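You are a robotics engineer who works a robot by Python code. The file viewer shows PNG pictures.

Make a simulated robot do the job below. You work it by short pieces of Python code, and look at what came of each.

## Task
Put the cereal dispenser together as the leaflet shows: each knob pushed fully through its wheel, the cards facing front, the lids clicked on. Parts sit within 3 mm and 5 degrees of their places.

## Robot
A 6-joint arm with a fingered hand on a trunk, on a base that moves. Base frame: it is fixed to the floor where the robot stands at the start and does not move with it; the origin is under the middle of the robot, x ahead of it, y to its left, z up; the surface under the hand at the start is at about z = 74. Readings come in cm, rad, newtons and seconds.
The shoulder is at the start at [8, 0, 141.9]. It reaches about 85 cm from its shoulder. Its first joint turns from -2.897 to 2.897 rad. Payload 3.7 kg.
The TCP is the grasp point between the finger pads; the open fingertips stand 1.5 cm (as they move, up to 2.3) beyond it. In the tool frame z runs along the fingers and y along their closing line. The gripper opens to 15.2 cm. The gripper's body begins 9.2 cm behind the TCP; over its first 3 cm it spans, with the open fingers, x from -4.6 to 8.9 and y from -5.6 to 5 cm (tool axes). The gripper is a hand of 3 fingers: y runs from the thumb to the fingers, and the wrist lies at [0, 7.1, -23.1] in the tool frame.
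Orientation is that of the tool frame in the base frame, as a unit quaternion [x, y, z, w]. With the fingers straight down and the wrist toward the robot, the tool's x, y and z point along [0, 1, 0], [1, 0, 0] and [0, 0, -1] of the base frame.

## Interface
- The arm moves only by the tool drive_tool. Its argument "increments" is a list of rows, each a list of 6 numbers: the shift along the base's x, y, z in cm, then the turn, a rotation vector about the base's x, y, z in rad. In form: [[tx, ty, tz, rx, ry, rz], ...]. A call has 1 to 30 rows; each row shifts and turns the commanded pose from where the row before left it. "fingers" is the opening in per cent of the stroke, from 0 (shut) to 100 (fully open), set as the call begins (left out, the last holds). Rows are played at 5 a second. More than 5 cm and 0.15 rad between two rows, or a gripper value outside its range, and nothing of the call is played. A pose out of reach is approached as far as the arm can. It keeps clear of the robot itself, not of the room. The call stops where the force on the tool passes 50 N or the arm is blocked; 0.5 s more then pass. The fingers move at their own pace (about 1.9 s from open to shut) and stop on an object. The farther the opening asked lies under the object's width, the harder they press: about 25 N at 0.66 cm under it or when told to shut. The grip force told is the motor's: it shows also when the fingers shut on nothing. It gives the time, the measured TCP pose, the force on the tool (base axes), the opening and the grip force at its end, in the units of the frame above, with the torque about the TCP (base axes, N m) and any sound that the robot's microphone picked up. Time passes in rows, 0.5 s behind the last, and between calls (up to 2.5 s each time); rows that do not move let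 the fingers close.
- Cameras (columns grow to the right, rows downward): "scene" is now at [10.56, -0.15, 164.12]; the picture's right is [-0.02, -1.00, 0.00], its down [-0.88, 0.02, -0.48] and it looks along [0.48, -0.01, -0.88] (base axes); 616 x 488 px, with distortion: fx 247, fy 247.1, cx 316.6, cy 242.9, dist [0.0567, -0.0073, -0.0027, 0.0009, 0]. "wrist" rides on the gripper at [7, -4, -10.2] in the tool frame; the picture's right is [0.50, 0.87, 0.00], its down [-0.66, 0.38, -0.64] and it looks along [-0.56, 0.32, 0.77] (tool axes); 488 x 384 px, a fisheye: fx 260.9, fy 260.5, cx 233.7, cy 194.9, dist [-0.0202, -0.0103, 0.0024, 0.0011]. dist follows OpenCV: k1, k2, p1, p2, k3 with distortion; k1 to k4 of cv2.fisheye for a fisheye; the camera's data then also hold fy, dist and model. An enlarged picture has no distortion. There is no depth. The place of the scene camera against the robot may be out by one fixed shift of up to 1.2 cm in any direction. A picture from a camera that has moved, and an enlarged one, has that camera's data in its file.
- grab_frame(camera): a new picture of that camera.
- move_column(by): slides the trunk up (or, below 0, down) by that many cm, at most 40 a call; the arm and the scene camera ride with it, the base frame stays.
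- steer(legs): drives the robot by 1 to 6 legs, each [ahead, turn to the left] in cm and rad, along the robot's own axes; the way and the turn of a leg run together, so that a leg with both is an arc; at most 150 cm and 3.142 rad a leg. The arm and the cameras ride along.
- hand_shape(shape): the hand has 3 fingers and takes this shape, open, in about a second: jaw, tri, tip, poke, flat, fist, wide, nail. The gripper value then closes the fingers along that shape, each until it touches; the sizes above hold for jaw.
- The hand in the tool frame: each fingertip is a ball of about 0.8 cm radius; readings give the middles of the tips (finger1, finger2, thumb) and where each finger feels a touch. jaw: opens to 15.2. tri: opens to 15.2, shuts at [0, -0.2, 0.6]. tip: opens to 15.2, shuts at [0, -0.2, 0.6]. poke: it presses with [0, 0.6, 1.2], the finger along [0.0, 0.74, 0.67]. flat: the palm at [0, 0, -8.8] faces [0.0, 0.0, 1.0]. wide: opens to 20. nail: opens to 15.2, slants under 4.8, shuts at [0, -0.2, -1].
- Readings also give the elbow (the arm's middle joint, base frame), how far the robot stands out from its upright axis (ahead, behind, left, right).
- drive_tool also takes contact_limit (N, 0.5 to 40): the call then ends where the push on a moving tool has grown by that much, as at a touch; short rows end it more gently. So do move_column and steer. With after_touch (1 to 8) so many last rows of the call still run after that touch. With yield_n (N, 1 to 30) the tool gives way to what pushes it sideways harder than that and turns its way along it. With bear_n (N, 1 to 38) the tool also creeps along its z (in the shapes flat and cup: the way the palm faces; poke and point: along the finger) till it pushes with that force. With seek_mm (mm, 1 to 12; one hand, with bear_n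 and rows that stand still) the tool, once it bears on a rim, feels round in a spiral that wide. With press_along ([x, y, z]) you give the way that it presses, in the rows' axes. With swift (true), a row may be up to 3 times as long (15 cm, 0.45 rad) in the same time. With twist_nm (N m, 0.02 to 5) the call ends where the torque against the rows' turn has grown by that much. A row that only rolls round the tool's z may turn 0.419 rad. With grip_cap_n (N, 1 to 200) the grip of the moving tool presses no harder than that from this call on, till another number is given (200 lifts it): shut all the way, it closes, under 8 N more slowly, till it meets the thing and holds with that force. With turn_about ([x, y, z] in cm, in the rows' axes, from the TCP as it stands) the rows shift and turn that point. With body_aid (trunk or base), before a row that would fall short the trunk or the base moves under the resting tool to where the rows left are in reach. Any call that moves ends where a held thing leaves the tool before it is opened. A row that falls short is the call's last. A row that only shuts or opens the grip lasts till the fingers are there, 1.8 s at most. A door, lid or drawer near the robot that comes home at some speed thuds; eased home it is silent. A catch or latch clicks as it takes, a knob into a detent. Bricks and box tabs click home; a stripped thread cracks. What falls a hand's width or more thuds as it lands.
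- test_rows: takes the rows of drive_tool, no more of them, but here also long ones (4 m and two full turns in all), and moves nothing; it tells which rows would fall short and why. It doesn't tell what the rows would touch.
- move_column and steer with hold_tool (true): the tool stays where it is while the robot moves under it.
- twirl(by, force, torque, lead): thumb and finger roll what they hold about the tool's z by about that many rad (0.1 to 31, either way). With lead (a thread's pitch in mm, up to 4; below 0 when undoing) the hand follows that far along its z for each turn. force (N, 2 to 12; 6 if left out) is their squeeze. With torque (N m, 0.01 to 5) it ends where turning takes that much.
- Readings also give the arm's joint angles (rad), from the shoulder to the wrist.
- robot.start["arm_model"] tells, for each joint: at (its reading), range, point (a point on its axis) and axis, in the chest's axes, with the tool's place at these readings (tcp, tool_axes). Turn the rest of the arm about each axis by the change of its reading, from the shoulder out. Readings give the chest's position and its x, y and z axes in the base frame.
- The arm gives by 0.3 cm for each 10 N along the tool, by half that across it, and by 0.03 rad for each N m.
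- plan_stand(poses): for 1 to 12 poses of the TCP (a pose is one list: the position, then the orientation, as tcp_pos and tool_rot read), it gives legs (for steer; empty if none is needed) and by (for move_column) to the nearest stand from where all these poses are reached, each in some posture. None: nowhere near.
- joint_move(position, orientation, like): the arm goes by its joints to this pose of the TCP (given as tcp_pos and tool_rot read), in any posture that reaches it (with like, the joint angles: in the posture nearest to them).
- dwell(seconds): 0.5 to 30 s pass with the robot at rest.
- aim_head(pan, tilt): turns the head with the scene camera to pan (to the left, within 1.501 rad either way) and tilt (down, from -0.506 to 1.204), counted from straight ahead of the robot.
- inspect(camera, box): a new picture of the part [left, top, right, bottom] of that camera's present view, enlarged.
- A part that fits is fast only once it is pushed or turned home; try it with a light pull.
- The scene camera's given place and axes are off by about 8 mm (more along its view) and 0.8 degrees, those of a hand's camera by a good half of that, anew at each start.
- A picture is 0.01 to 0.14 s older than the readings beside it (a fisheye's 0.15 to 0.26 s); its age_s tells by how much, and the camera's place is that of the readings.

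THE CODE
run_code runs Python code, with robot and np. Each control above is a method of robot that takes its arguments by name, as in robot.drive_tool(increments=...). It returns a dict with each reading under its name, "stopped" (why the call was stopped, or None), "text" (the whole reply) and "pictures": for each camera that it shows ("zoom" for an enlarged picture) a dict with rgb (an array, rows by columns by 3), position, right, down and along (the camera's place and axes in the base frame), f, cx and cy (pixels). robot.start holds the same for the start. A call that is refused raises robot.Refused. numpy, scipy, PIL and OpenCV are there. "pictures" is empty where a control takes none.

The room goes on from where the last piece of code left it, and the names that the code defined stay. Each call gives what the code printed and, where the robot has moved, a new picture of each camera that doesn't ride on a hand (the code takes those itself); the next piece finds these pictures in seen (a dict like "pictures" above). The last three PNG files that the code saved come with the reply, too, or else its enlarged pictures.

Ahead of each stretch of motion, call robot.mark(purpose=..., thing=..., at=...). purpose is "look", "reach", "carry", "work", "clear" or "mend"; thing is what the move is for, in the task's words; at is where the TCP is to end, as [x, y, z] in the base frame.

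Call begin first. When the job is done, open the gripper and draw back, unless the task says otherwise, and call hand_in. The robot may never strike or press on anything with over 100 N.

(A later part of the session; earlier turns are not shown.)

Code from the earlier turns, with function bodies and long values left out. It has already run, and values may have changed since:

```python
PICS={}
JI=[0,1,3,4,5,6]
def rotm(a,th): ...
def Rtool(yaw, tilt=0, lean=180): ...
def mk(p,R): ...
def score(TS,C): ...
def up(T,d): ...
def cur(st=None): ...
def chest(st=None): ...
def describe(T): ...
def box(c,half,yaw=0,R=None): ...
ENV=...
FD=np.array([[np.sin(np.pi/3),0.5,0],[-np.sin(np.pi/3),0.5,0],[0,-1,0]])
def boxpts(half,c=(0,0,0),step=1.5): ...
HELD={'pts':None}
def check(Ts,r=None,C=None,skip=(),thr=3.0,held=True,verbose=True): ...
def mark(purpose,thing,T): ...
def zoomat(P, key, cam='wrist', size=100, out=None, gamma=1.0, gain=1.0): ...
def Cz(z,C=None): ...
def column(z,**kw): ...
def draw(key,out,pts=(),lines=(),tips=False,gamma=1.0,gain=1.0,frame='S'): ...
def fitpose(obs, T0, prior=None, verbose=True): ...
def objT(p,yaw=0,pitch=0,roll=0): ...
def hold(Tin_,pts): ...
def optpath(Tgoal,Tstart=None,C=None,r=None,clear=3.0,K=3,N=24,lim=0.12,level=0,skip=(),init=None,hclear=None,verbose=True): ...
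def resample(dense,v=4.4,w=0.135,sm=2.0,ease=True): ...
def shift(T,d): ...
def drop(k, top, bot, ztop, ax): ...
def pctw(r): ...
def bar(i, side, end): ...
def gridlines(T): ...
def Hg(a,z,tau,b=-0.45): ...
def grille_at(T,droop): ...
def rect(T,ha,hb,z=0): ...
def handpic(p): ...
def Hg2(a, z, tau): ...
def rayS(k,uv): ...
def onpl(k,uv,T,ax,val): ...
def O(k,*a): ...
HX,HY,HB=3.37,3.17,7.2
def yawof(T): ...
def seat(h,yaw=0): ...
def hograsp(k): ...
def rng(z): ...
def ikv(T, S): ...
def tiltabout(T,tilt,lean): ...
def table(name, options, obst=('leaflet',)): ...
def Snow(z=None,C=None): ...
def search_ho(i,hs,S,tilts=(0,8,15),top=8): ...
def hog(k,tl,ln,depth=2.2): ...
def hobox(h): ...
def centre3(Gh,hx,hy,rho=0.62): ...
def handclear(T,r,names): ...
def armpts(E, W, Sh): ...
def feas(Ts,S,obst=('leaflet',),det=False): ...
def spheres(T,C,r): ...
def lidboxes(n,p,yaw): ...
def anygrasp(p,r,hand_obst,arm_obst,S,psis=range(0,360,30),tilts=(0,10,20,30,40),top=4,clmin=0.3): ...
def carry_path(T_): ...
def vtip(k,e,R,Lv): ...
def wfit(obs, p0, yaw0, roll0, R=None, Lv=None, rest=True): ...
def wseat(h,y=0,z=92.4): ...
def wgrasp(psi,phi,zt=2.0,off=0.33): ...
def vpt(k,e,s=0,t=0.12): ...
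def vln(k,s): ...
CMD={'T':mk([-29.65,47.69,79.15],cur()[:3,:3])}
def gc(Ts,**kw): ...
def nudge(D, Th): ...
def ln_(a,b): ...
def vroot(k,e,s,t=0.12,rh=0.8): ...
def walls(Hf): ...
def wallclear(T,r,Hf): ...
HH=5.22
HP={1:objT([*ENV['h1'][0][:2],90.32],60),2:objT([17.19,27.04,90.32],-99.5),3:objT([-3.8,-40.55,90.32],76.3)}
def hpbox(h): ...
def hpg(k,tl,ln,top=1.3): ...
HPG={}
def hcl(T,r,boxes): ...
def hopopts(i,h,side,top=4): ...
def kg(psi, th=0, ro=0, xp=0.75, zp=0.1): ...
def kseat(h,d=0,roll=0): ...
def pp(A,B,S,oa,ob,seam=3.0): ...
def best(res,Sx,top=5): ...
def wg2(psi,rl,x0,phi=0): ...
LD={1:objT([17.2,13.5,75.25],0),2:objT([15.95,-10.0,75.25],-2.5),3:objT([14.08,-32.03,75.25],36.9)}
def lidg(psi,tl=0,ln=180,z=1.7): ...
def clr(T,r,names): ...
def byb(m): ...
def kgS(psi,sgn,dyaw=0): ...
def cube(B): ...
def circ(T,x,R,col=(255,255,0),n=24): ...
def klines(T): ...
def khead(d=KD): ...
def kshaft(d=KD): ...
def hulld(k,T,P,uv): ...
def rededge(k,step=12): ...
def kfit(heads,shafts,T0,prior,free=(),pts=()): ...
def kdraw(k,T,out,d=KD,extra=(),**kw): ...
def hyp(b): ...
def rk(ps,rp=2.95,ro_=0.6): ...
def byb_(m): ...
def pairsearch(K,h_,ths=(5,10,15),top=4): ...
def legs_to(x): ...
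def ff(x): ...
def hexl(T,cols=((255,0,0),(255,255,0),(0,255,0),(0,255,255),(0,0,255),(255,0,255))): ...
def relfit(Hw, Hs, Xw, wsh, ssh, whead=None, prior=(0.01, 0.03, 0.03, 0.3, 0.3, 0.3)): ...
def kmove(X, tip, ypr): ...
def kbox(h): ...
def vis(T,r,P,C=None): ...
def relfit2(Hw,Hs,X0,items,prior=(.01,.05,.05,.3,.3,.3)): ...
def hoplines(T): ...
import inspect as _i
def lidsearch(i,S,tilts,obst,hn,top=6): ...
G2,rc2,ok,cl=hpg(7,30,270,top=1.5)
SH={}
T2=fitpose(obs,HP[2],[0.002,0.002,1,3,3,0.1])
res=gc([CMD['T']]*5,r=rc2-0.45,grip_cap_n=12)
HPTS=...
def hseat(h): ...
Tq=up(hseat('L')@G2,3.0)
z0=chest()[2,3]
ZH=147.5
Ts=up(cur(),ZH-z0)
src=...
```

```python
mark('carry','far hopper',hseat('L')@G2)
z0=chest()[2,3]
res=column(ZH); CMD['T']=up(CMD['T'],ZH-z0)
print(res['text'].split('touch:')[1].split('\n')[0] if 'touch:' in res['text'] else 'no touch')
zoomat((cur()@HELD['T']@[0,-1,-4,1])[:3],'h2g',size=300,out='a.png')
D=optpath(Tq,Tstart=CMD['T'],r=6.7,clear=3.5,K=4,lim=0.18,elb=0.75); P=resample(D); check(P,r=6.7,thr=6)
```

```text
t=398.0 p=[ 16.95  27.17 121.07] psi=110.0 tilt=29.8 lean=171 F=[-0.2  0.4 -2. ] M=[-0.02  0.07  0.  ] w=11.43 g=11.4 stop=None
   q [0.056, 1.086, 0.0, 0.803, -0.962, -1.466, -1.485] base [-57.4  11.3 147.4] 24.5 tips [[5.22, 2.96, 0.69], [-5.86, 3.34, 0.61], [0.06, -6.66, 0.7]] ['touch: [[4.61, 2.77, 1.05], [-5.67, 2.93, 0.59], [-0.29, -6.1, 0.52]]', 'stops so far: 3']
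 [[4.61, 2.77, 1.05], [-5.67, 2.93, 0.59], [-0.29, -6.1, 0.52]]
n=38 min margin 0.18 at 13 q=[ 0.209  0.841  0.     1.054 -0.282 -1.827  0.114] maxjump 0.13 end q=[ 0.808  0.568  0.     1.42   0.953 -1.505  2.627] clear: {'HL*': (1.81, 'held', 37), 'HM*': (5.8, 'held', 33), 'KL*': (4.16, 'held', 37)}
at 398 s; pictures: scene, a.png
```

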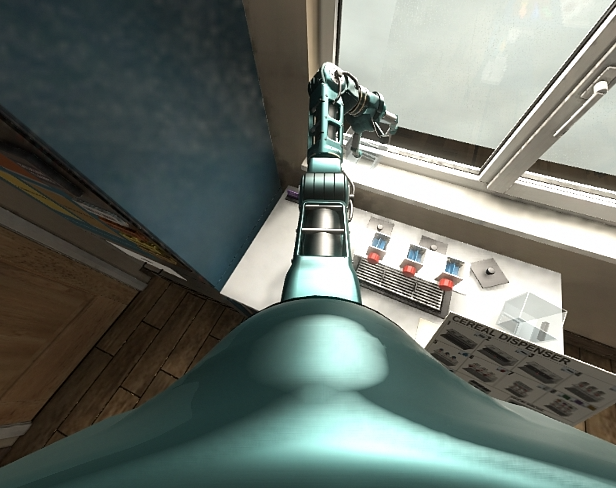

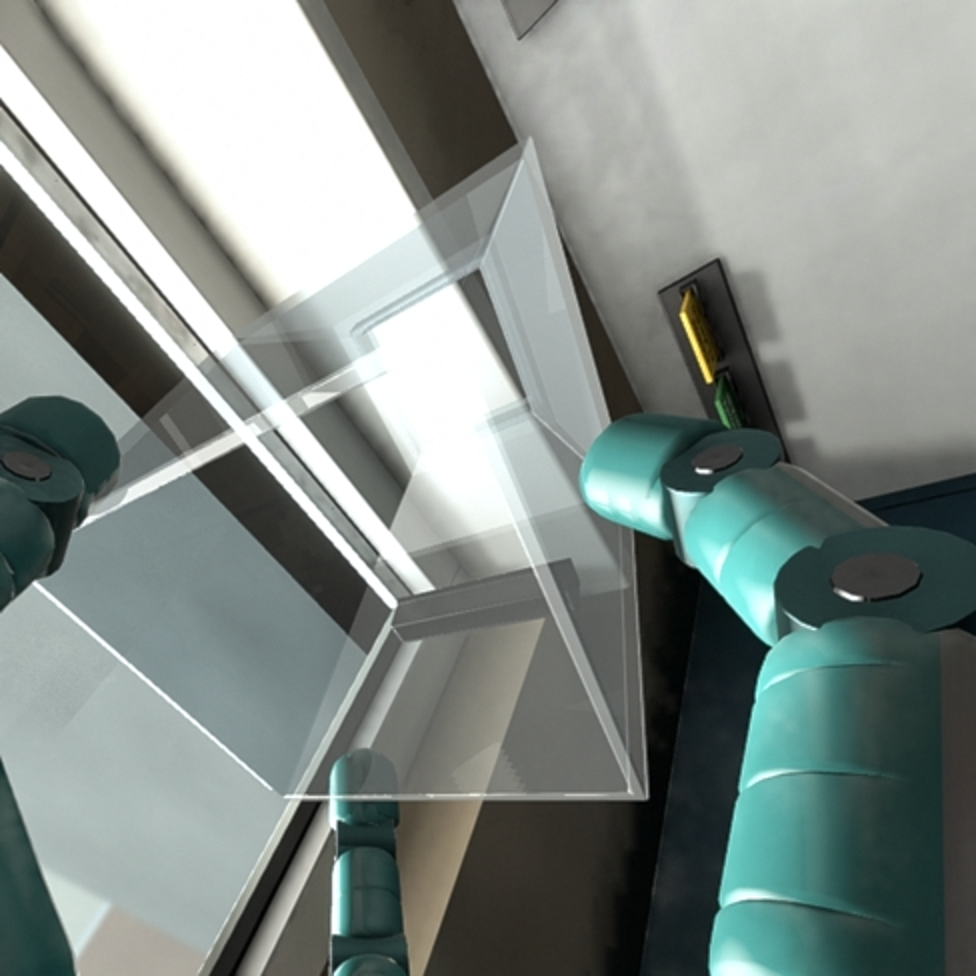

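```python
zoomat((cur()@HELD['T']@[0,-1,-4,1])[:3],'h2h',size=300,out='a.png',gamma=1.6)
obs=O('h2g',((649,799),[-HH,-HH,0]),((277,797),[-HH,HH,0]),((529,138),[HH,-HH,-11.5]),((95,497),ln_([HH,HH,0],[HH,-HH,0])),((245,423),ln_([HH,HH,0],[HH,-HH,0])),((47,582),ln_([HH,HH,0],[-HH,HH,0])),((560,585),ln_([HH,-HH,0],[-HH,-HH,0])),((635,560),ln_([-HH,-HH,0],[-HH,-HH,-11])))
Th=handpic(PICS['h2g']); Tf=fitpose(obs,Th@HELD['T'])
draw('h2h','b.png',lines=hoplines(Tf),tips=True)
Gn=np.linalg.inv(Tf)@Th; print(describe(Gn),describe(G2)); print([(Gn@[*t,1])[:3].round(2) for t in res['fingertips']])
```

```text
fit p=[ 16.89  26.85 123.16] yaw=-99.71 pitch=0.72 roll=10.71 res [3.9, 4.9, 4.7, 1.9, 3.1, 4.2, 0.6, 1.5] sd deg [0.2  0.2  0.27] cm [0.03 0.02 0.03]
p=[-0.03 -0.51 -1.84] psi=-150.1 tilt=19.2 lean=-91 p=[-0.   -0.3  -2.67] psi=-150.0 tilt=30.0 lean=-90
[array([ 0.02, -5.96, -4.46]), array([-5.84,  2.92, -1.34]), array([ 5.78,  2.8 , -1.39])]
at 398 s; pictures: a.png, b.png
```

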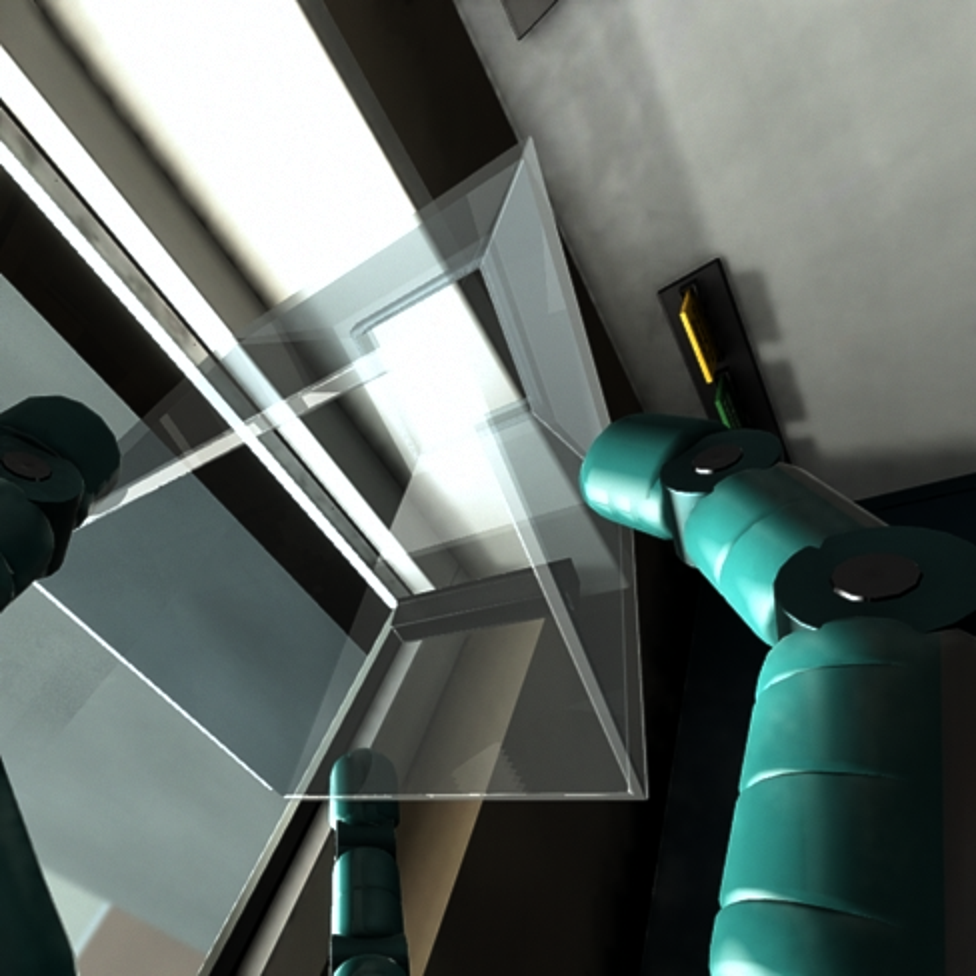

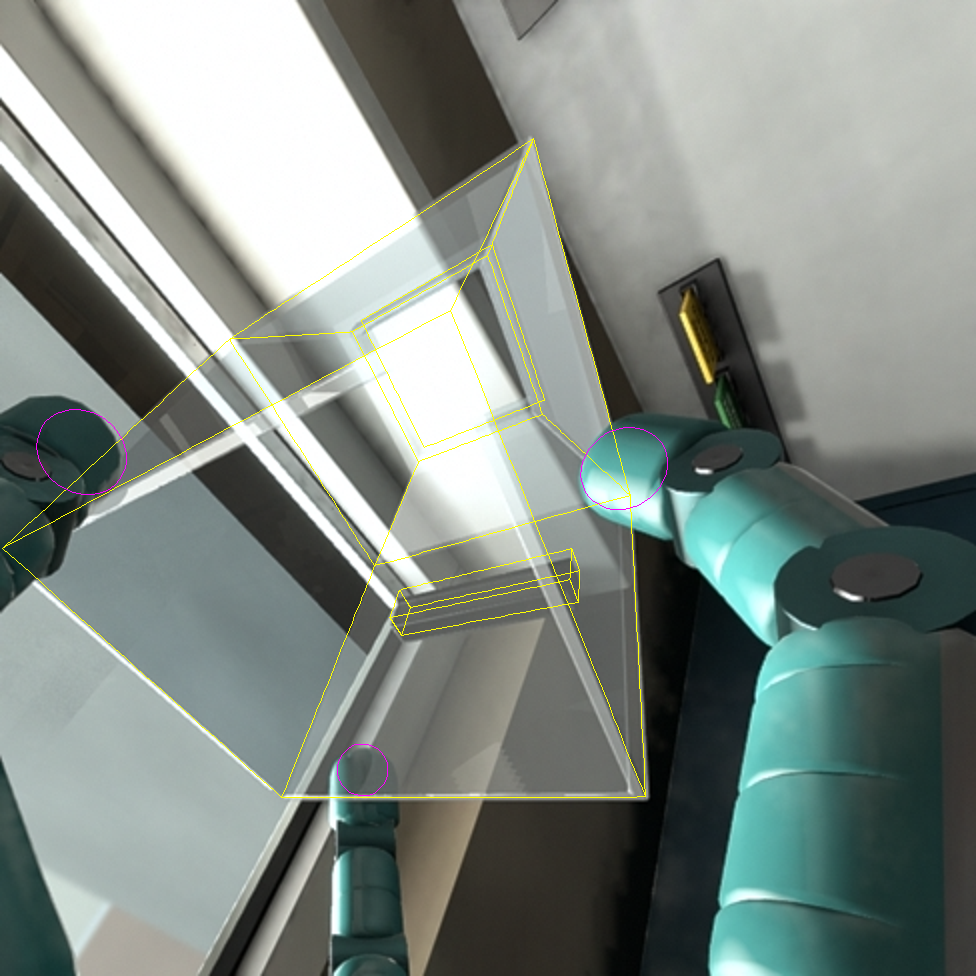

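```python
hold(np.linalg.inv(Gn),HPTS)
Tq=up(hseat('L')@Gn,3.0)
def rep(P,C=None,k=4):
    C=chest() if C is None else C
    L=sum(np.linalg.norm(P[i+1][:3,3]-P[i][:3,3]) for i in range(len(P)-1)); print('length',round(L,1))
    for T in P[::k]+[P[-1]]: 
        Tob=T@HELD['T']; print('  ',describe(T),round(score(T,C)[0],2),'obj tilt',round(np.degrees(np.arccos(min(1,Tob[2,2])))),(Tob@[0,0,-16.2,1])[:3].round(1))
cand={}
for lev in (3,6):
    ini=[objT([4,22,113],-160)@Gn,objT([-16,17,106],-220)@Gn,objT([-16,14,106],-290)@Gn]
    D=optpath(Tq,Tstart=CMD['T'],r=6.5,clear=3.0,K=5,lim=0.15,level=lev,elb=0.7,init=ini); P=resample(D); check(P,r=6.5,thr=6); rep(P); cand[lev]=P
```

```text
Traceback (most recent call last):
  File "code320", line 11, in <module>
    D=optpath(Tq,Tstart=CMD['T'],r=6.5,clear=3.0,K=5,lim=0.15,level=lev,elb=0.7,init=ini); P=resample(D); check(P,r=6.5,thr=6); rep(P); cand[lev]=P
TypeError: 'NoneType' object is not subscriptable
at 398 s; pictures: none, as the robot has not moved
```

```python
Sn=Snow()
for yaw in range(-100,-361,-30):
    best=[]
    for z in (100,104,108,112,116,120):
        ok=[a for a in range(20,-36,-2) if feas([objT([a,18,z],yaw)@Gn],Sn,obst=[])[0][0]>0.12]
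        best.append((max(ok),min(ok)) if ok else None)
    print(yaw,best)
```

```text
-100 [(10, -24), (12, -24), (14, -18), (14, -10), (16, -4), (16, 0)]
-130 [(4, -4), (6, 2), (8, 4), (8, 8), (10, 10), None]
-160 [None, None, None, None, None, None]
-190 [None, None, None, None, None, None]
-220 [None, None, None, None, None, None]
-250 [None, None, None, None, None, None]
-280 [None, None, None, None, None, None]
-310 [(-4, -10), (-2, -6), (0, -2), (0, 0), (2, 2), None]
-340 [(2, -34), (4, -28), (6, -20), (8, -14), (8, -8), (8, -4)]
at 398 s; pictures: none, as the robot has not moved
```

```python
cand={}
for lev,ini in ((0,None),(4,None),(4,[mk([0,22,110],Rtool(50,30,180)),mk([-18,16,98],Rtool(-10,20,180)),mk([-16,13,102],Rtool(-80,15,200))]),(10,[mk([0,22,110],Rtool(50,30,180)),mk([-18,16,98],Rtool(-10,20,180)),mk([-16,13,102],Rtool(-80,15,200))])):
    D=optpath(Tq,Tstart=CMD['T'],r=6.5,clear=3.0,K=5,lim=0.13,level=lev,elb=0.7,init=ini); P=resample(D); check(P,r=6.5,thr=6); rep(P); cand[lev,ini is None]=P
```

```text
n=37 min margin 0.13 at 14 q=[ 0.184  1.03   0.     0.702 -0.29  -1.878  0.343] maxjump 0.13 end q=[ 0.738  0.565  0.     1.555  0.76  -1.561  2.666] clear: {'HL*': (1.81, 'held', 36), 'HM*': (5.77, 'held', 31), 'KL*': (4.16, 'held', 36)}
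length 28.3
   p=[ 16.76  26.73 120.68] psi=105.7 tilt=30.6 lean=171 0.24 obj tilt 12 [ 20.2  26.6 106.7]
   p=[ 15.93  24.74 117.93] psi=75.9 tilt=36.1 lean=170 0.21 obj tilt 23 [ 21.6  26.2 104.8]
   p=[ 14.91  22.74 115.27] psi=44.9 tilt=40.6 lean=164 0.18 obj tilt 35 [ 23.   24.2 103.5]
   p=[ 13.76  20.92 113.04] psi=13.1 tilt=42.3 lean=155 0.13 obj tilt 43 [ 23.5  20.9 102.5]
   p=[ 12.14  19.28 111.42] psi=-18.9 tilt=39.6 lean=143 0.13 obj tilt 47 [ 22.2  16.9 101.4]
   p=[  9.87  17.72 110.7 ] psi=-49.6 tilt=32.0 lean=130 0.13 obj tilt 45 [ 18.5  13.1 100.2]
   p=[  7.2   16.13 110.94] psi=-78.3 tilt=20.6 lean=115 0.14 obj tilt 37 [13.2 10.6 99.1]
   p=[  4.47  14.4  111.74] psi=-105.5 tilt=7.1 lean=96 0.19 obj tilt 25 [ 7.5  9.7 98.5]
   p=[  1.76  12.71 111.88] psi=-131.8 tilt=8.1 lean=-78 0.31 obj tilt 11 [ 2.6 10.6 97.7]
   p=[ -0.37  11.4  110.51] psi=-151.7 tilt=19.2 lean=-93 0.34 obj tilt 0 [-0.3 11.9 96.2]
   p=[ -0.37  11.4  110.51] psi=-151.7 tilt=19.2 lean=-93 0.34 obj tilt 0 [-0.3 11.9 96.2]
n=37 min margin 0.13 at 24 q=[ 0.581  0.993  0.     0.727  0.54  -1.88   1.241] maxjump 0.14 end q=[ 0.738  0.565  0.     1.555  0.76  -1.561  2.666] clear: {'HL*': (1.81, 'held', 36), 'top*': (4.6, 'held', 14), 'back*': (5.39, 'held', 14), 'HL': (5.37, 'fing2', 14), 'HM*': (3.06, 'held', 27), 'KL*': (4.16, 'held', 36)}
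length 39.6
   p=[ 16.02  26.17 120.02] psi=105.8 tilt=28.1 lean=168 0.22 obj tilt 9 [ 18.7  25.8 105.9]
   p=[ 10.9   19.82 111.57] psi=75.5 tilt=23.0 lean=154 0.16 obj tilt 8 [13.  20.3 97.4]
   p=[  8.73  15.95 105.71] psi=45.4 tilt=25.3 lean=155 0.14 obj tilt 20 [13.2 17.5 92.2]
   p=[  8.74  14.39 103.89] psi=15.3 tilt=28.5 lean=156 0.13 obj tilt 32 [15.9 15.8 91.5]
   p=[  8.81  13.   104.11] psi=-15.5 tilt=27.8 lean=151 0.13 obj tilt 38 [17.3 12.9 92.5]
   p=[  8.01  11.29 105.59] psi=-45.6 tilt=21.0 lean=141 0.13 obj tilt 36 [15.8  9.3 93.7]
   p=[  6.29   9.53 108.23] psi=-73.8 tilt=9.2 lean=126 0.13 obj tilt 27 [11.6  6.7 95.2]
   p=[  4.01   8.41 111.42] psi=-100.8 tilt=5.1 lean=-39 0.15 obj tilt 14 [ 6.2  6.4 97.4]
   p=[  1.2    9.65 112.17] psi=-129.3 tilt=15.4 lean=-70 0.26 obj tilt 4 [ 1.3  9.2 97.8]
   p=[ -0.37  11.4  110.51] psi=-151.7 tilt=19.2 lean=-93 0.34 obj tilt 0 [-0.3 11.9 96.2]
   p=[ -0.37  11.4  110.51] psi=-151.7 tilt=19.2 lean=-93 0.34 obj tilt 0 [-0.3 11.9 96.2]
n=44 min margin -0.08 at 16 q=[ 0.2   -0.424  0.     2.177 -0.44  -1.878 -0.333] maxjump 0.25 end q=[ 0.738  0.565  0.     1.555  0.76  -1.561  2.666] clear: {'h1*': (4.19, 'held', 6), 'HL*': (1.81, 'held', 43), 'KL*': (2.36, 'held', 39), 'top*': (4.99, 'held', 7), 'table*': (2.86, 'held', 25), 'HM*': (5.55, 'held', 40)}
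length 93.6
   p=[ 14.45  26.42 120.35] psi=108.8 tilt=28.3 lean=172 0.44 obj tilt 9 [ 17.3  26.3 106.3]
   p=[ -0.47  22.95 111.89] psi=103.4 tilt=24.2 lean=176 0.19 obj tilt 7 [ 1.5 23.9 97.7]
   p=[-14.94  17.04 104.01] psi=92.2 tilt=26.1 lean=172 0.13 obj tilt 11 [-12.3  18.2  89.9]
   p=[-24.94  12.62  97.86] psi=64.6 tilt=30.8 lean=174 0.01 obj tilt 23 [-19.9  15.4  84.7]
   p=[-27.65  12.18  93.96] psi=33.6 tilt=33.0 lean=172 -0.08 obj tilt 34 [-20.3  15.3  82. ]
   p=[-28.6   12.13  91.54] psi=1.7 tilt=32.4 lean=162 -0.05 obj tilt 40 [-19.7  13.6  80.4]
   p=[-28.71  12.24  90.65] psi=-29.9 tilt=28.4 lean=150 0.04 obj tilt 41 [-19.6  11.2  79.6]
   p=[-27.86  12.79  91.25] psi=-60.4 tilt=20.5 lean=138 0.13 obj tilt 37 [-20.2   9.6  79.5]
   p=[-25.36  13.58  93.87] psi=-88.9 tilt=8.6 lean=134 0.13 obj tilt 28 [-20.3  10.   80.9]
   p=[-20.01  12.88 100.12] psi=-115.5 tilt=7.7 lean=-94 0.13 obj tilt 14 [-17.5  11.2  86.1]
   p=[ -8.64   9.42 110.05] psi=-142.0 tilt=20.8 lean=-91 0.24 obj tilt 3 [-8.  10.4 95.7]
   p=[ -0.37  11.4  110.51] psi=-151.7 tilt=19.2 lean=-93 0.34 obj tilt 0 [-0.3 11.9 96.2]
n=47 min margin -0.35 at 19 q=[ 0.334 -0.644  0.     1.864 -0.491 -1.876 -0.327] maxjump 0.25 end q=[ 0.738  0.565  0.     1.555  0.76  -1.561  2.666] clear: {'HL*': (1.05, 'held', 7), 'HM*': (2.89, 'held', 7), 'KL*': (1.58, 'held', 8), 'KM*': (3.03, 'held', 8), 'top*': (5.94, 'held', 9), 'table*': (1.09, 'held', 33), 'h1*': (5.22, 'held', 39)}
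length 166.5
   p=[ 15.21  25.17 121.74] psi=109.9 tilt=28.2 lean=171 0.43 obj tilt 9 [ 18.   24.8 107.6]
   p=[  2.62  14.87 116.39] psi=103.4 tilt=22.0 lean=165 0.22 obj tilt 3 [  3.9  14.7 102.1]
   p=[-10.45   7.52 107.44] psi=88.8 tilt=19.9 lean=147 0.14 obj tilt 1 [-9.9  7.1 93.1]
   p=[-24.84   2.81  98.77] psi=71.2 tilt=21.0 lean=126 0.13 obj tilt 2 [-24.5   1.8  84.4]
   p=[-39.64   3.22  89.65] psi=51.6 tilt=18.4 lean=114 -0.19 obj tilt 1 [-39.3   3.   75.3]
   p=[-52.18   6.87  82.86] psi=22.2 tilt=13.9 lean=92 -0.35 obj tilt 6 [-51.4   7.6  68.5]
   p=[-57.09  10.79  80.73] psi=-8.5 tilt=15.1 lean=61 -0.35 obj tilt 5 [-56.2  10.8  66.4]
   p=[-54.22  16.06  81.4 ] psi=-39.3 tilt=16.9 lean=34 -0.29 obj tilt 5 [-53.7  15.1  67.1]
   p=[-43.95  22.33  85.97] psi=-69.6 tilt=17.4 lean=-3 -0.01 obj tilt 3 [-44.1  21.8  71.6]
   p=[-29.76  25.37  95.44] psi=-93.9 tilt=19.7 lean=-39 0.13 obj tilt 2 [-30.   26.1  81.1]
   p=[-16.2   21.93 105.74] psi=-115.7 tilt=19.4 lean=-60 0.14 obj tilt 1 [-16.3  22.5  91.4]
   p=[ -3.16  13.66 112.14] psi=-144.1 tilt=18.5 lean=-85 0.31 obj tilt 1 [-3.2 14.  97.8]
   p=[ -0.37  11.4  110.51] psi=-151.7 tilt=19.2 lean=-93 0.34 obj tilt 0 [-0.3 11.9 96.2]
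at 398 s; pictures: none, as the robot has not moved
```

```python
Tq=up(hseat('L')@Gn,3.6)
D=optpath(Tq,Tstart=CMD['T'],r=6.5,clear=4.5,K=4,lim=0.16,elb=0.75); P=resample(D); check(P,r=6.5,thr=6); rep(P,k=6)
def touch(res): return res['text'].split('touch:')[1].split('\n')[0] if 'touch:' in res['text'] else 'no touch'
res=gc(P[:30]); print(touch(res))
zoomat((cur()@HELD['T']@[0,-1,-4,1])[:3],'h2i',size=300)
draw('h2i','a.png',lines=hoplines(cur()@HELD['T']))
print(len(P))
```

```text
n=38 min margin 0.16 at 13 q=[ 0.255  0.684  0.     1.367 -0.265 -1.848 -0.002] maxjump 0.13 end q=[ 0.738  0.572  0.     1.566  0.76  -1.575  2.679] clear: {'HL*': (2.41, 'held', 37), 'HM*': (5.47, 'held', 33), 'KL*': (4.75, 'held', 37)}
length 29.4
   p=[ 16.88  26.72 120.57] psi=106.2 tilt=31.0 lean=172 0.26 obj tilt 12 [ 20.4  26.8 106.6]
   p=[ 15.59  23.07 116.34] psi=64.3 tilt=43.2 lean=-178 0.29 obj tilt 36 [ 23.3  26.9 104.8]
   p=[ 12.79  19.55 113.42] psi=17.7 tilt=52.7 lean=175 0.16 obj tilt 58 [ 24.4  22.8 105.6]
   p=[ 10.69  16.79 110.91] psi=-32.6 tilt=52.9 lean=158 0.23 obj tilt 67 [ 23.6  14.9 104.8]
   p=[  8.09  14.55 109.93] psi=-79.1 tilt=37.7 lean=139 0.29 obj tilt 56 [ 17.8   8.1 101.5]
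   p=[  4.2   12.5  112.31] psi=-117.2 tilt=11.4 lean=129 0.27 obj tilt 30 [ 8.1  6.9 99.7]
   p=[ -0.16  11.41 111.32] psi=-150.0 tilt=17.7 lean=-92 0.35 obj tilt 2 [-0.  11.6 97. ]
   p=[ -0.37  11.4  111.11] psi=-151.7 tilt=19.2 lean=-93 0.32 obj tilt 0 [-0.3 11.9 96.8]
t=402.9 p=[ 10.08  16.16 110.53] psi=-44.2 tilt=50.6 lean=153 F=[ 0.1  0.1 -1.1] M=[0.01 0.02 0.03] w=10.71 g=0.0 stop=stopped in row 22: the held thing left the tool; the commanded pose is now the measured one
   q [0.304, 0.627, 0.0, 1.412, 0.047, -1.759, 0.82] base [-57.7  11.3 147.4] 24.5 tips [[5.45, 3.08, 0.61], [-5.41, 3.06, 0.55], [0.07, -6.28, 0.66]] ["joints allow a turn about the tool's z of: [2.094, -4.014]", 'heard: thud', 'stops so far: 3', 'stopped in row 22: the held thing left the tool; the commanded pose is now the measured one']
   meas-cmd [ 5.13  3.33 -1.39] [-40.28 -10.77  59.48]
no touch
38
at 404 s; pictures: scene, a.png
```

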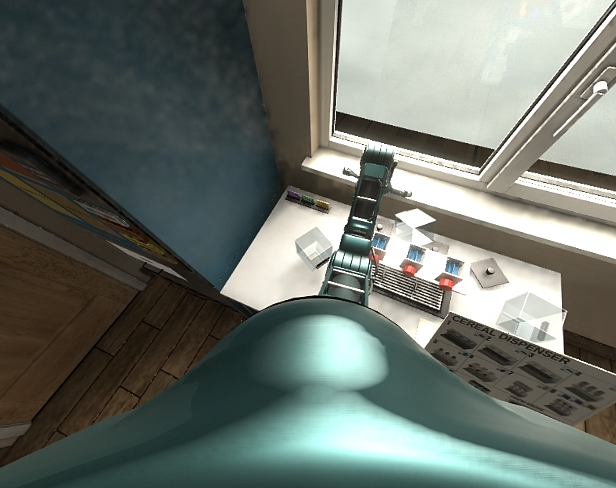

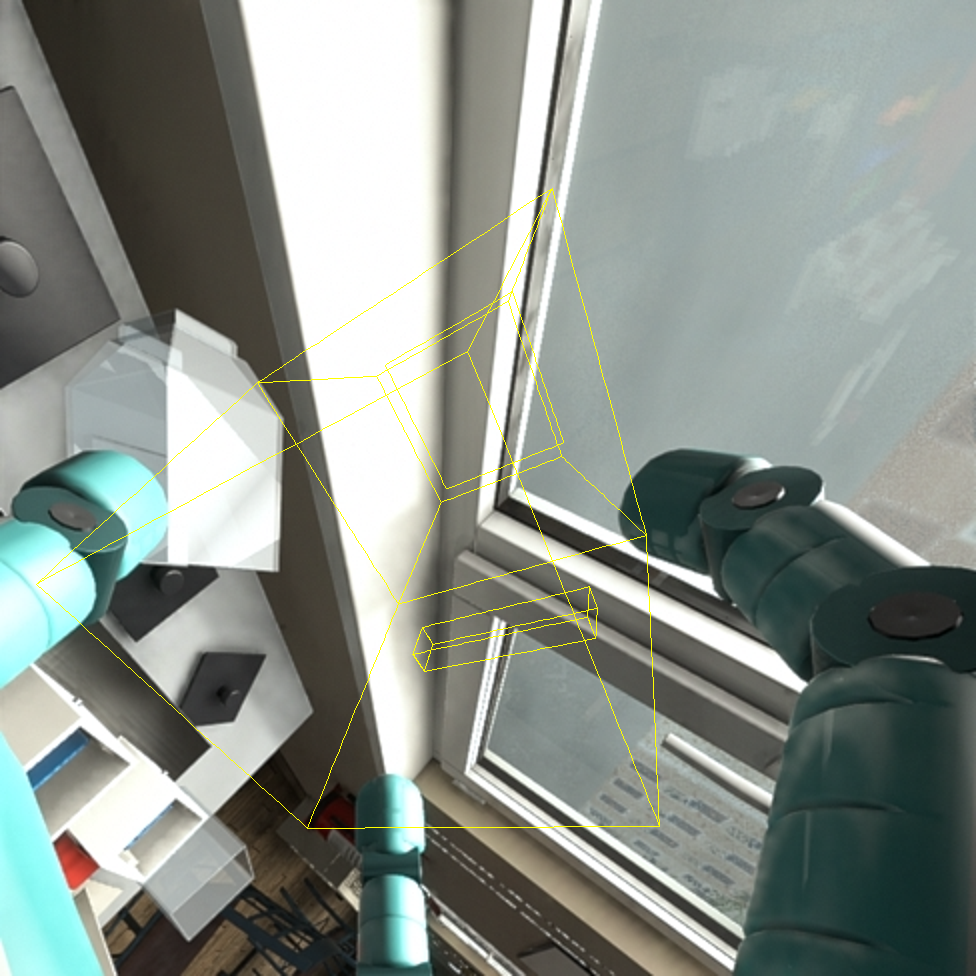

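```python
HELD['pts']=None
zoomat([19,3,80],'d1',size=190,out='a.png')
zoomat([17,3,80],'d2',cam='scene',size=110,out='b.png',gamma=1.5)
```

```text
at 404 s; pictures: a.png, b.png
```

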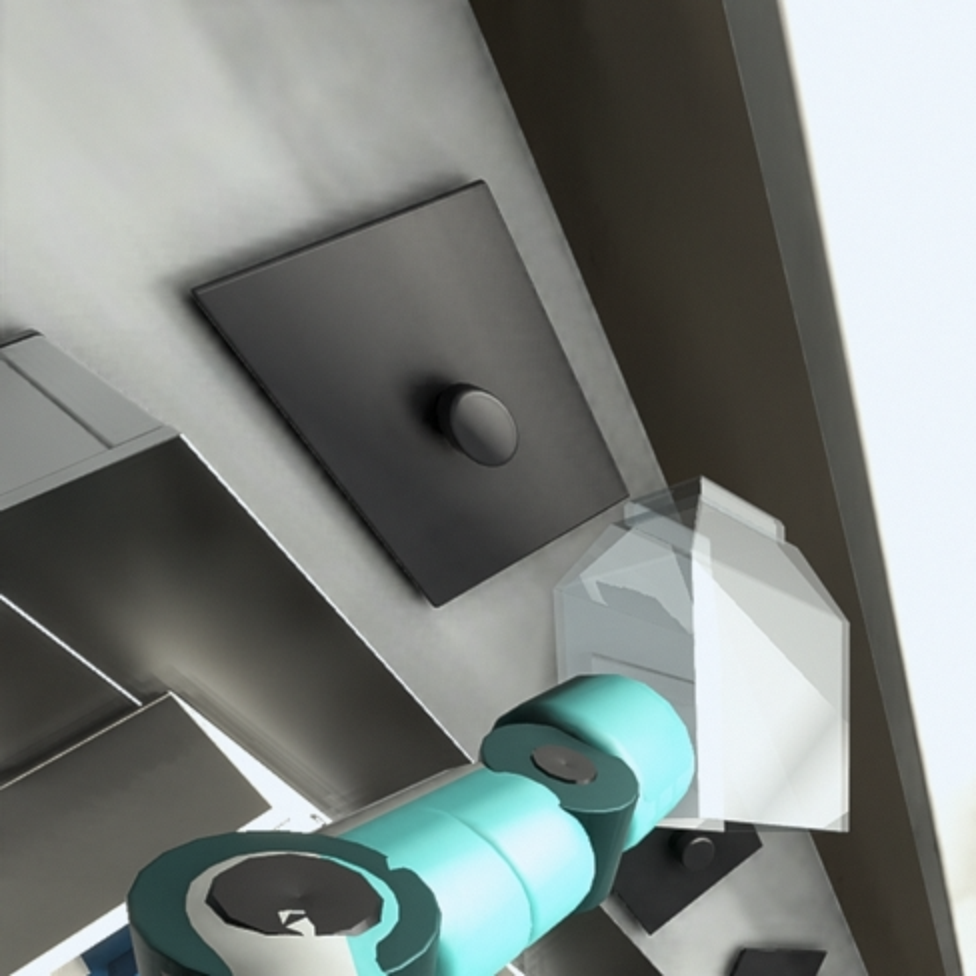

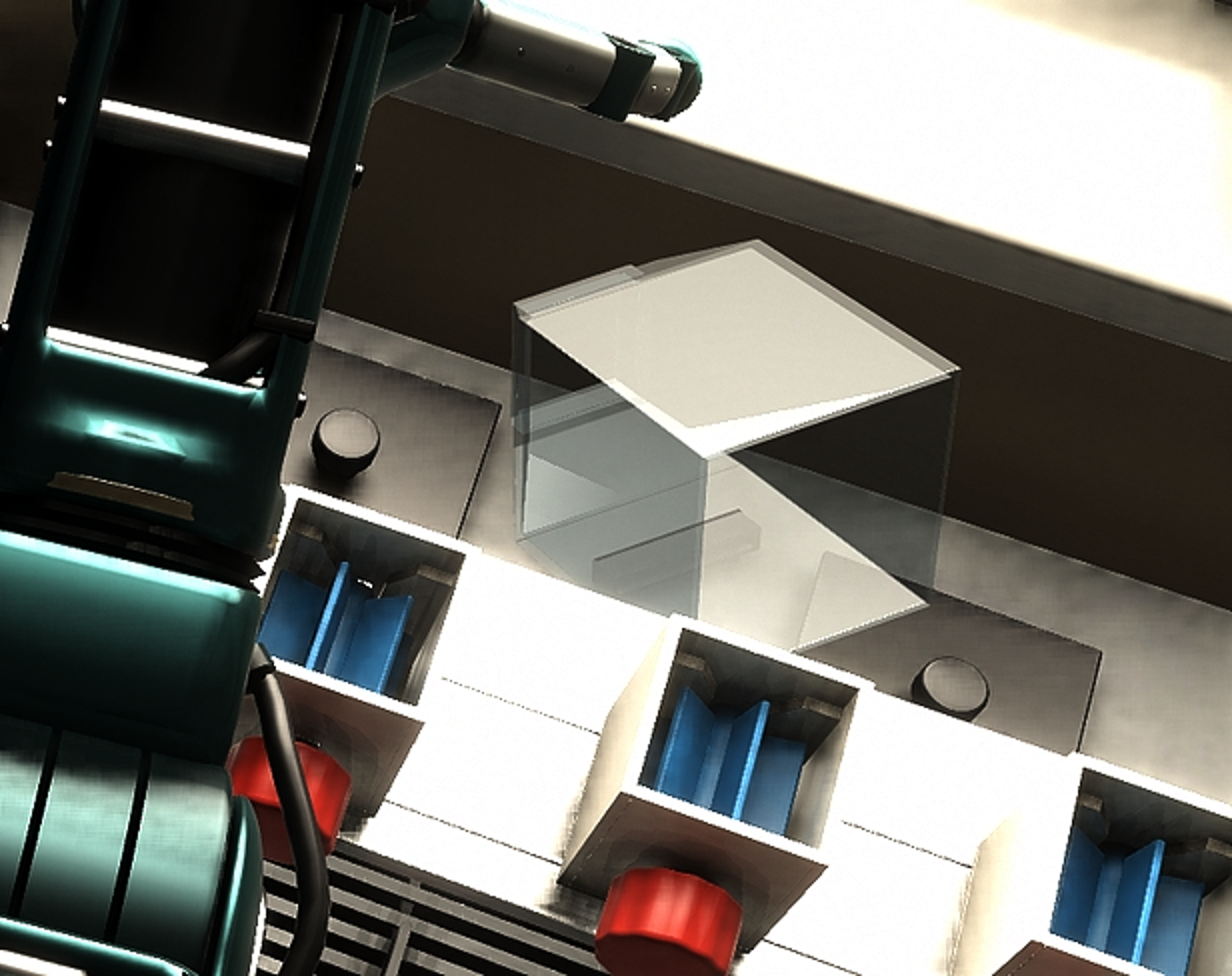

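```python
z_=np.array([-0.6,-0.8,0]); x_=np.array([0,0,1.]); T0f=mk([15,-5,80.5],np.c_[x_,np.cross(z_,x_),z_])
obs=O('d2',((708,460),[HH,HH,0]),((960,368),[HH,-HH,0]),((930,605),[-HH,-HH,0]),((513,305),[HH,HH,-11.5]),((757,239),[HH,-HH,-11.5]),((519,540),[-HH,HH,-11.5]))+O('d1',((849,831),[HH,-HH,0]),((850,622),[HH,-HH,-11.5]),((554,590),[-HH,HH,-11.5]))
TD=fitpose(obs,T0f); print(TD.round(3))
for p in ([HH,HH,0],[HH,-HH,0],[-HH,-HH,0],[-HH,HH,0],[HH,HH,-11.5],[HH,-HH,-11.5],[-HH,-HH,-11.5],[-HH,HH,-11.5],[0,0,-16.2],[-HH-1,3.3,-8],[-HH-1,-3.3,-8],[0,0,-7.5]): print(p,(TD@[*p,1])[:3].round(2))
ll=hoplines(TD)+rect(LD[1],5.45,5.45)+rect(LD[2],5.45,5.45)+rect(SH['L'],HX,HY)+rect(SH['M'],HX,HY)+rect(SH['R'],HX,HY)+[([25.4,-30,74.08],[25.4,40,74.08],(0,255,0))]
draw('d2','b.png',lines=ll); draw('d1','a.png',lines=ll)
```

```text
fit p=[15.19 -3.28 84.24] yaw=42.88 pitch=-63.26 roll=0.96 res [4.7, 0.6, 2.6, 12.6, 1.6, 5.8, 1.7, 1.3, 2.7] sd deg [0.27 0.32 0.28] cm [0.08 0.04 0.1 ]
[[ 0.33  -0.691 -0.643 15.185]
 [ 0.306  0.722 -0.62  -3.285]
 [ 0.893  0.008  0.45  84.24 ]
 [ 0.     0.     0.     1.   ]]
[5.22, 5.22, 0] [13.3   2.08 88.94]
[5.22, -5.22, 0] [20.52 -5.46 88.86]
[-5.22, -5.22, 0] [17.07 -8.65 79.54]
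[-5.22, 5.22, 0] [ 9.86 -1.11 79.62]
[5.22, 5.22, -11.5] [20.69  9.21 83.77]
[5.22, -5.22, -11.5] [27.91  1.67 83.69]
[-5.22, -5.22, -11.5] [24.47 -1.52 74.37]
[-5.22, 5.22, -11.5] [17.25  6.02 74.44]
[0, 0, -16.2] [25.6   6.76 76.95]
[-6.22, 3.3, -8] [16.    2.15 75.11]
[-6.22, -3.3, -8] [20.56 -2.61 75.06]
[0, 0, -7.5] [20.01  1.36 80.87]
at 404 s; pictures: b.png, a.png
```

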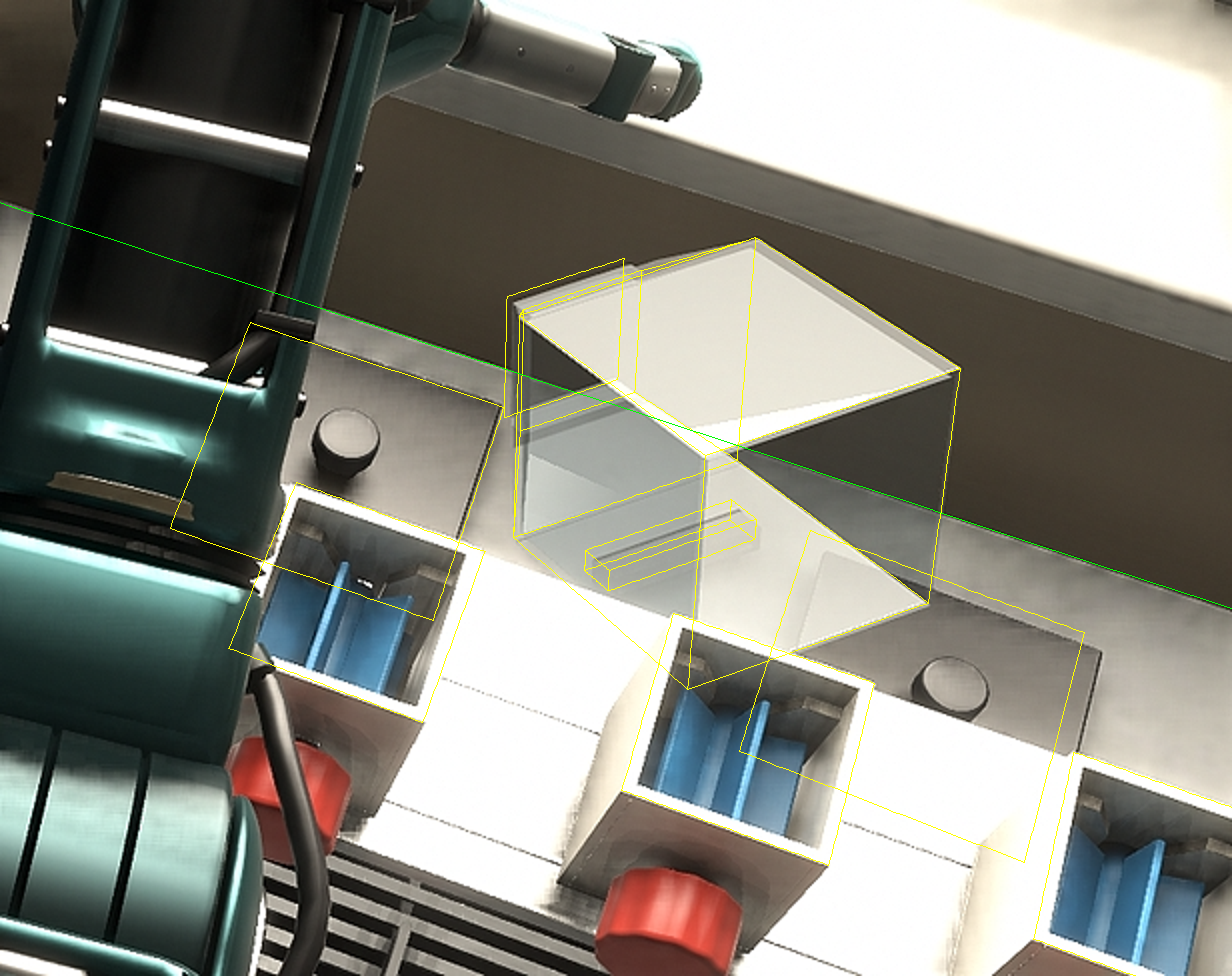

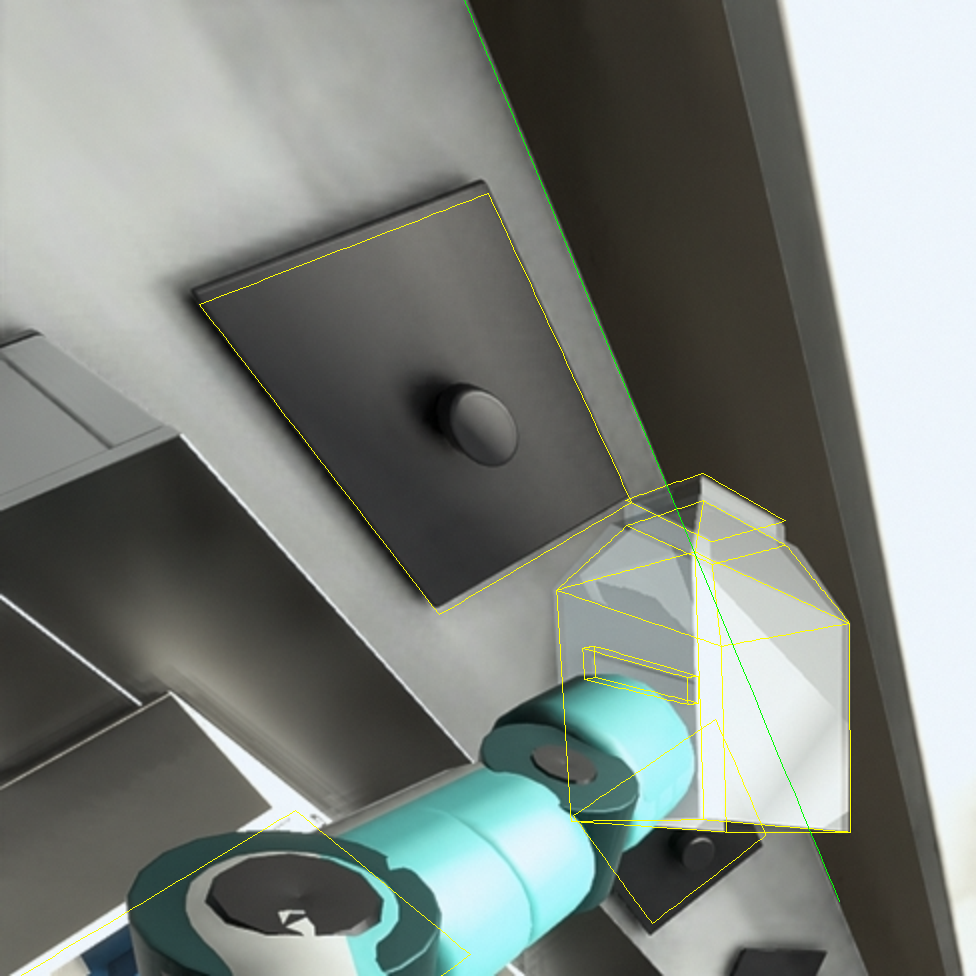

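```python
import linecache,re
names=sorted([k for k in linecache.cache if re.fullmatch(r'code\d+',k)],key=lambda s:int(s[4:]))
for n in names:
    src=''.join(linecache.cache[n][2])
    if 'grip_cap_n' in src and 'def ' not in src[:10]:
        ks=re.findall(r"zoomat\([^']*'(\w+)'",src)
        print(n,[l.strip()[:170] for l in src.split('\n') if 'grip_cap_n' in l],[(k,np.hypot(*np.array(PICS[k]['tips'])[:,:2].T).round(1).tolist()) for k in ks if k in PICS and 'tips' in PICS[k]][:2])
```

```text
code110 ['r=go([cur()]*3,r=3.9,grip_cap_n=12)'] []
code205 ['res=gc([Tn]*4,fingers=0,grip_cap_n=12)'] [('w3c', [0.8, 1.1, 0.7])]
code218 ["res=gc([CMD['T']]*3,fingers=0,grip_cap_n=12)"] []
code230 ['res=gc([Tn]*5,fingers=0,grip_cap_n=15)'] [('k3d', [3.2, 2.7, 0.4])]
code260 ['res=gc([Tn]*7,fingers=0,grip_cap_n=15)'] [('k1b', [0.6, 3.0, 3.0])]
code273 ["res=gc([CMD['T']]*7,fingers=0,grip_cap_n=12)"] [('k2c', [2.2, 2.1, 2.3])]
code278 ['res=gc([Tn]*8,fingers=0,grip_cap_n=15)'] [('k2g', [3.4, 1.0, 3.0]), ('HLs', [3.4, 1.6, 3.0])]
code314 ["res=gc(path([Tc],T0=CMD['T'],v=2.0),r=rc2+0.8,hold=1,grip_cap_n=12)"] [('h2e', [7.4, 7.3, 7.5])]
code315 ["res=gc([CMD['T']]*5,r=rc2-0.45,grip_cap_n=12)"] [('h2f', [6.6, 6.7, 6.7])]
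code326 ["if 'grip_cap_n' in src and 'def ' not in src[:10]:", "print(n,[l.strip()[:170] for l in src.split('\\n') if 'grip_cap_n' in l],[(k,np.hypot(*np.array(PICS[k]['tips'])[:,:2].T).round(1).tolist()) for k in ks if k in PICS and '"] []
at 404 s; pictures: none, as the robot has not moved
```

```python
LD[2]=shift(LD[2],[-0.6,-0.7,0]); ENV['l2']=box([*LD[2][:2,3],74.7],[5.45,5.45,0.6],-2.5); ENV['l2k']=box([*LD[2][:2,3],76.4],[1.2,1.2,1.2],0)
def walls(T):
    R=T[:3,:3]; return [box((T@[x,y,-5.75,1])[:3],h,R=R) for x,y,h in[(5.1,0,[.12,HH,5.75]),(-5.1,0,[.12,HH,5.75]),(0,5.1,[HH,.12,5.75]),(0,-5.1,[HH,.12,5.75])]]
AZ=np.degrees(np.arctan2(TD[1,2],TD[0,2]))%360; print(AZ)
RP=6.78
def pinchT(Tob,xp,zp,k,side,theta,dyaw=0,sidetilt=0):
    # pinch on the +-y walls; third finger toward azimuth AZ (side=0) or the other way (side=180); k: psi - third finger direction
    az=AZ+dyaw; third=az+side
    R=Rtool(third+k,0,0); l=np.radians(az)
    R=rotm(np.array([np.cos(l),np.sin(l),0]),np.radians(sidetilt))@rotm(np.array([-np.sin(l),np.cos(l),0]),np.radians(theta))@R
    i={180:2,-60:0,60:1}[k]; P=(Tob@[xp,0,zp,1])[:3]
    return mk(P+R@(FD[i]*RP/2-[0,0,0.6]),R)
OBS=['top','back','HL','HM','HR','sill','wall','l2','l2k','l1','l1k','leaflet','table']
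SF4=np.array([[-57.9,b,h,z] for b in np.arange(-28,13,4.) for h in np.arange(-45,46,15.) for z in np.arange(100,133,4.)])
for side,xp,zp in((0,0.3,-2.8),(180,-1.5,-2.2)):
  for k in (-60,60,180):
    for th in (-5,0,10,20,30,40):
      for st in (0,-10,10) if side else (0,):
        T=pinchT(TD,xp,zp,k,side,th,0,st)
        hc=handclear(T,7.4,OBS)
        m,c,q=feas([T],SF4,obst=['leaflet','HL','HM','HR','top'],det=True); mm=np.minimum(m,c/10); j=mm.argmax()
        if mm[j]>0.03 and hc>-0.5: print(side,k,th,st,'hc',round(hc,1),'m',m[j].round(2),'c',c[j].round(1),SF4[j,1:],'q',q[j,JI].round(2),'b ok',SF4[mm>0.08,1].min() if (mm>0.08).any() else None,SF4[mm>0.08,1].max() if (mm>0.08).any() else None)
```

```text
223.9584226136381
0 -60 -5 0 hc 0.8 m 0.13 c 3.2 [ -4.   0. 108.] q [-0.06  1.27  0.66 -0.27 -1.33 -2.85] b ok -8.0 4.0
0 -60 0 0 hc 0.7 m 0.2 c 1.9 [ -8.  15. 112.] q [ 0.19  1.14  0.8  -0.23 -1.27 -2.8 ] b ok -12.0 4.0
0 -60 10 0 hc 0.5 m 0.21 c 2.7 [ -4.   0. 124.] q [ 0.01  0.88  0.84 -0.1  -0.93 -2.79] b ok -16.0 4.0
0 -60 20 0 hc 0.2 m 0.16 c 1.7 [ -8.  30. 128.] q [ 0.58  0.82  0.73  0.06 -0.63 -2.84] b ok -12.0 4.0
180 60 20 10 hc 1.5 m 0.23 c 2.3 [  4.  15. 112.] q [ 0.3   1.11  0.79 -0.55 -1.36 -1.77] b ok -12.0 12.0
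180 60 30 0 hc 0.2 m 0.25 c 2.4 [  4.   0. 112.] q [ 0.1   1.11  0.82 -0.29 -1.4  -1.79] b ok -12.0 12.0
180 60 30 10 hc -0.2 m 0.35 c 3.4 [  0. -15. 120.] q [-0.32  0.9   0.92 -0.5  -1.22 -1.58] b ok -16.0 12.0
180 180 10 10 hc 2.0 m 0.18 c 2.0 [  4. -15. 112.] q [-0.14  1.12  0.73  0.6  -1.19  2.14] b ok -8.0 12.0
180 180 20 0 hc 2.0 m 0.1 c 1.5 [  4.   0. 108.] q [ 0.24  1.22  0.61  0.89 -1.25  2.1 ] b ok 4.0 4.0
180 180 20 10 hc 1.5 m 0.2 c 2.2 [  8. -15. 116.] q [-0.02  1.01  0.76  0.86 -1.13  1.91] b ok -8.0 12.0
180 180 30 0 hc 1.0 m 0.1 c 0.7 [  4.   0. 116.] q [ 0.3   1.05  0.6   1.14 -1.13  1.84] b ok None None
180 180 30 10 hc 0.3 m 0.14 c 1.4 [  0.  30. 120.] q [ 0.79  0.94  0.67  1.14 -1.02  1.66] b ok 0.0 12.0
at 404 s; pictures: none, as the robot has not moved
```

```python
SG=np.array([[-57.9,b,h] for b in (-12,-8,-4,0) for h in (-30,-15,0,15)]); zs3=np.r_[np.arange(108,145,4.),147.8]
S=np.array([[*s,z] for s in SG for z in zs3]); out=[]
for key,(G,rc,cl) in HPG.items():
    Tp=HP[3]@G
    hc=handclear(Tp,rc+1.0,['leaflet','prop2','HR','KR'])
    if hc<0.8: continue
    m,c,q=feas([Tp,up(Tp,5)],S,obst=['leaflet','HR','top',hpbox('R')],det=True); m1=np.minimum(m,c/12).reshape(len(SG),-1); q=q.reshape(len(SG),-1,7)
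    if m1.max()<0.08: continue
    for h in 'LMR':
        Tq=hseat(h)@G
        mq,qq=feas([up(Tq,2.5),Tq],S,obst=['leaflet']); mq=mq.reshape(len(SG),-1); qq=qq.reshape(len(SG),-1,7)
        ii=np.arange(len(SG)); ja=m1.argmax(1); jb=mq.argmax(1)
        both=np.minimum(m1.max(1),mq.max(1)); both[np.abs(q[ii,ja,6]-qq[ii,jb,6])>3]=-9; i=both.argmax()
        if both[i]>0.08: out.append((round(float(both[i]),2),key,h,SG[i,1:].tolist(),f'pick {m1[i].max():.2f} z {zs3[ja[i]]} q7 {q[i,ja[i],6]:.1f} place {mq[i].max():.2f} q7 {qq[i,jb[i],6]:.1f}', 'b ok',sorted(set(SG[both>0.1,1].tolist()))))
for o in sorted(out,reverse=True)[:30]: print(*o)
# mounting the pinched hopper
for phi in (15,22,28):
    Gp=mk(np.array([0.3,0,-2.8])+Rtool(120,phi,0)@(FD[0]*RP/2-[0,0,0.6]),Rtool(120,phi,0))
    for h in 'LMR':
        Tq=hseat(h)@Gp; mq,qq=feas([up(Tq,2.5),Tq],S,obst=['leaflet']); mq=mq.reshape(len(SG),-1)
        print(phi,h,mq.max(1).reshape(4,4)[:,2].round(2),zs3[mq.argmax(1)].reshape(4,4)[:,2])
```

```text
0.2 (9, 30, 90) L [-12.0, 0.0] pick 0.20 z 144.0 q7 -0.4 place 0.20 q7 2.2 b ok [-12.0, -8.0, -4.0]
0.17 (9, 30, 90) M [-12.0, -15.0] pick 0.17 z 144.0 q7 -0.3 place 0.17 q7 2.0 b ok [-12.0, -8.0, -4.0]
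0.09 (6, 20, 30) R [-4.0, 15.0] pick 0.14 z 128.0 q7 1.1 place 0.09 q7 2.9 b ok []
15 L [0.05 0.05 0.02 0.01] [147.8 147.8 147.8 147.8]
15 M [0.02 0.03 0.05 0.08] [147.8 147.8 147.8 147.8]
15 R [0.08 0.11 0.16 0.21] [147.8 147.8 147.8 147.8]
22 L [-0.01  0.02  0.06  0.03] [136.  144.  147.8 147.8]
22 M [0.03 0.03 0.04 0.06] [147.8 147.8 147.8 147.8]
22 R [0.06 0.1  0.14 0.19] [147.8 147.8 147.8 147.8]
28 L [-0.19 -0.02  0.    0.04] [132.  132.  144.  147.8]
28 M [0.06 0.06 0.06 0.08] [147.8 147.8 147.8 147.8]
28 R [0.08 0.11 0.15 0.21] [147.8 147.8 147.8 147.8]
at 404 s; pictures: none, as the robot has not moved
```

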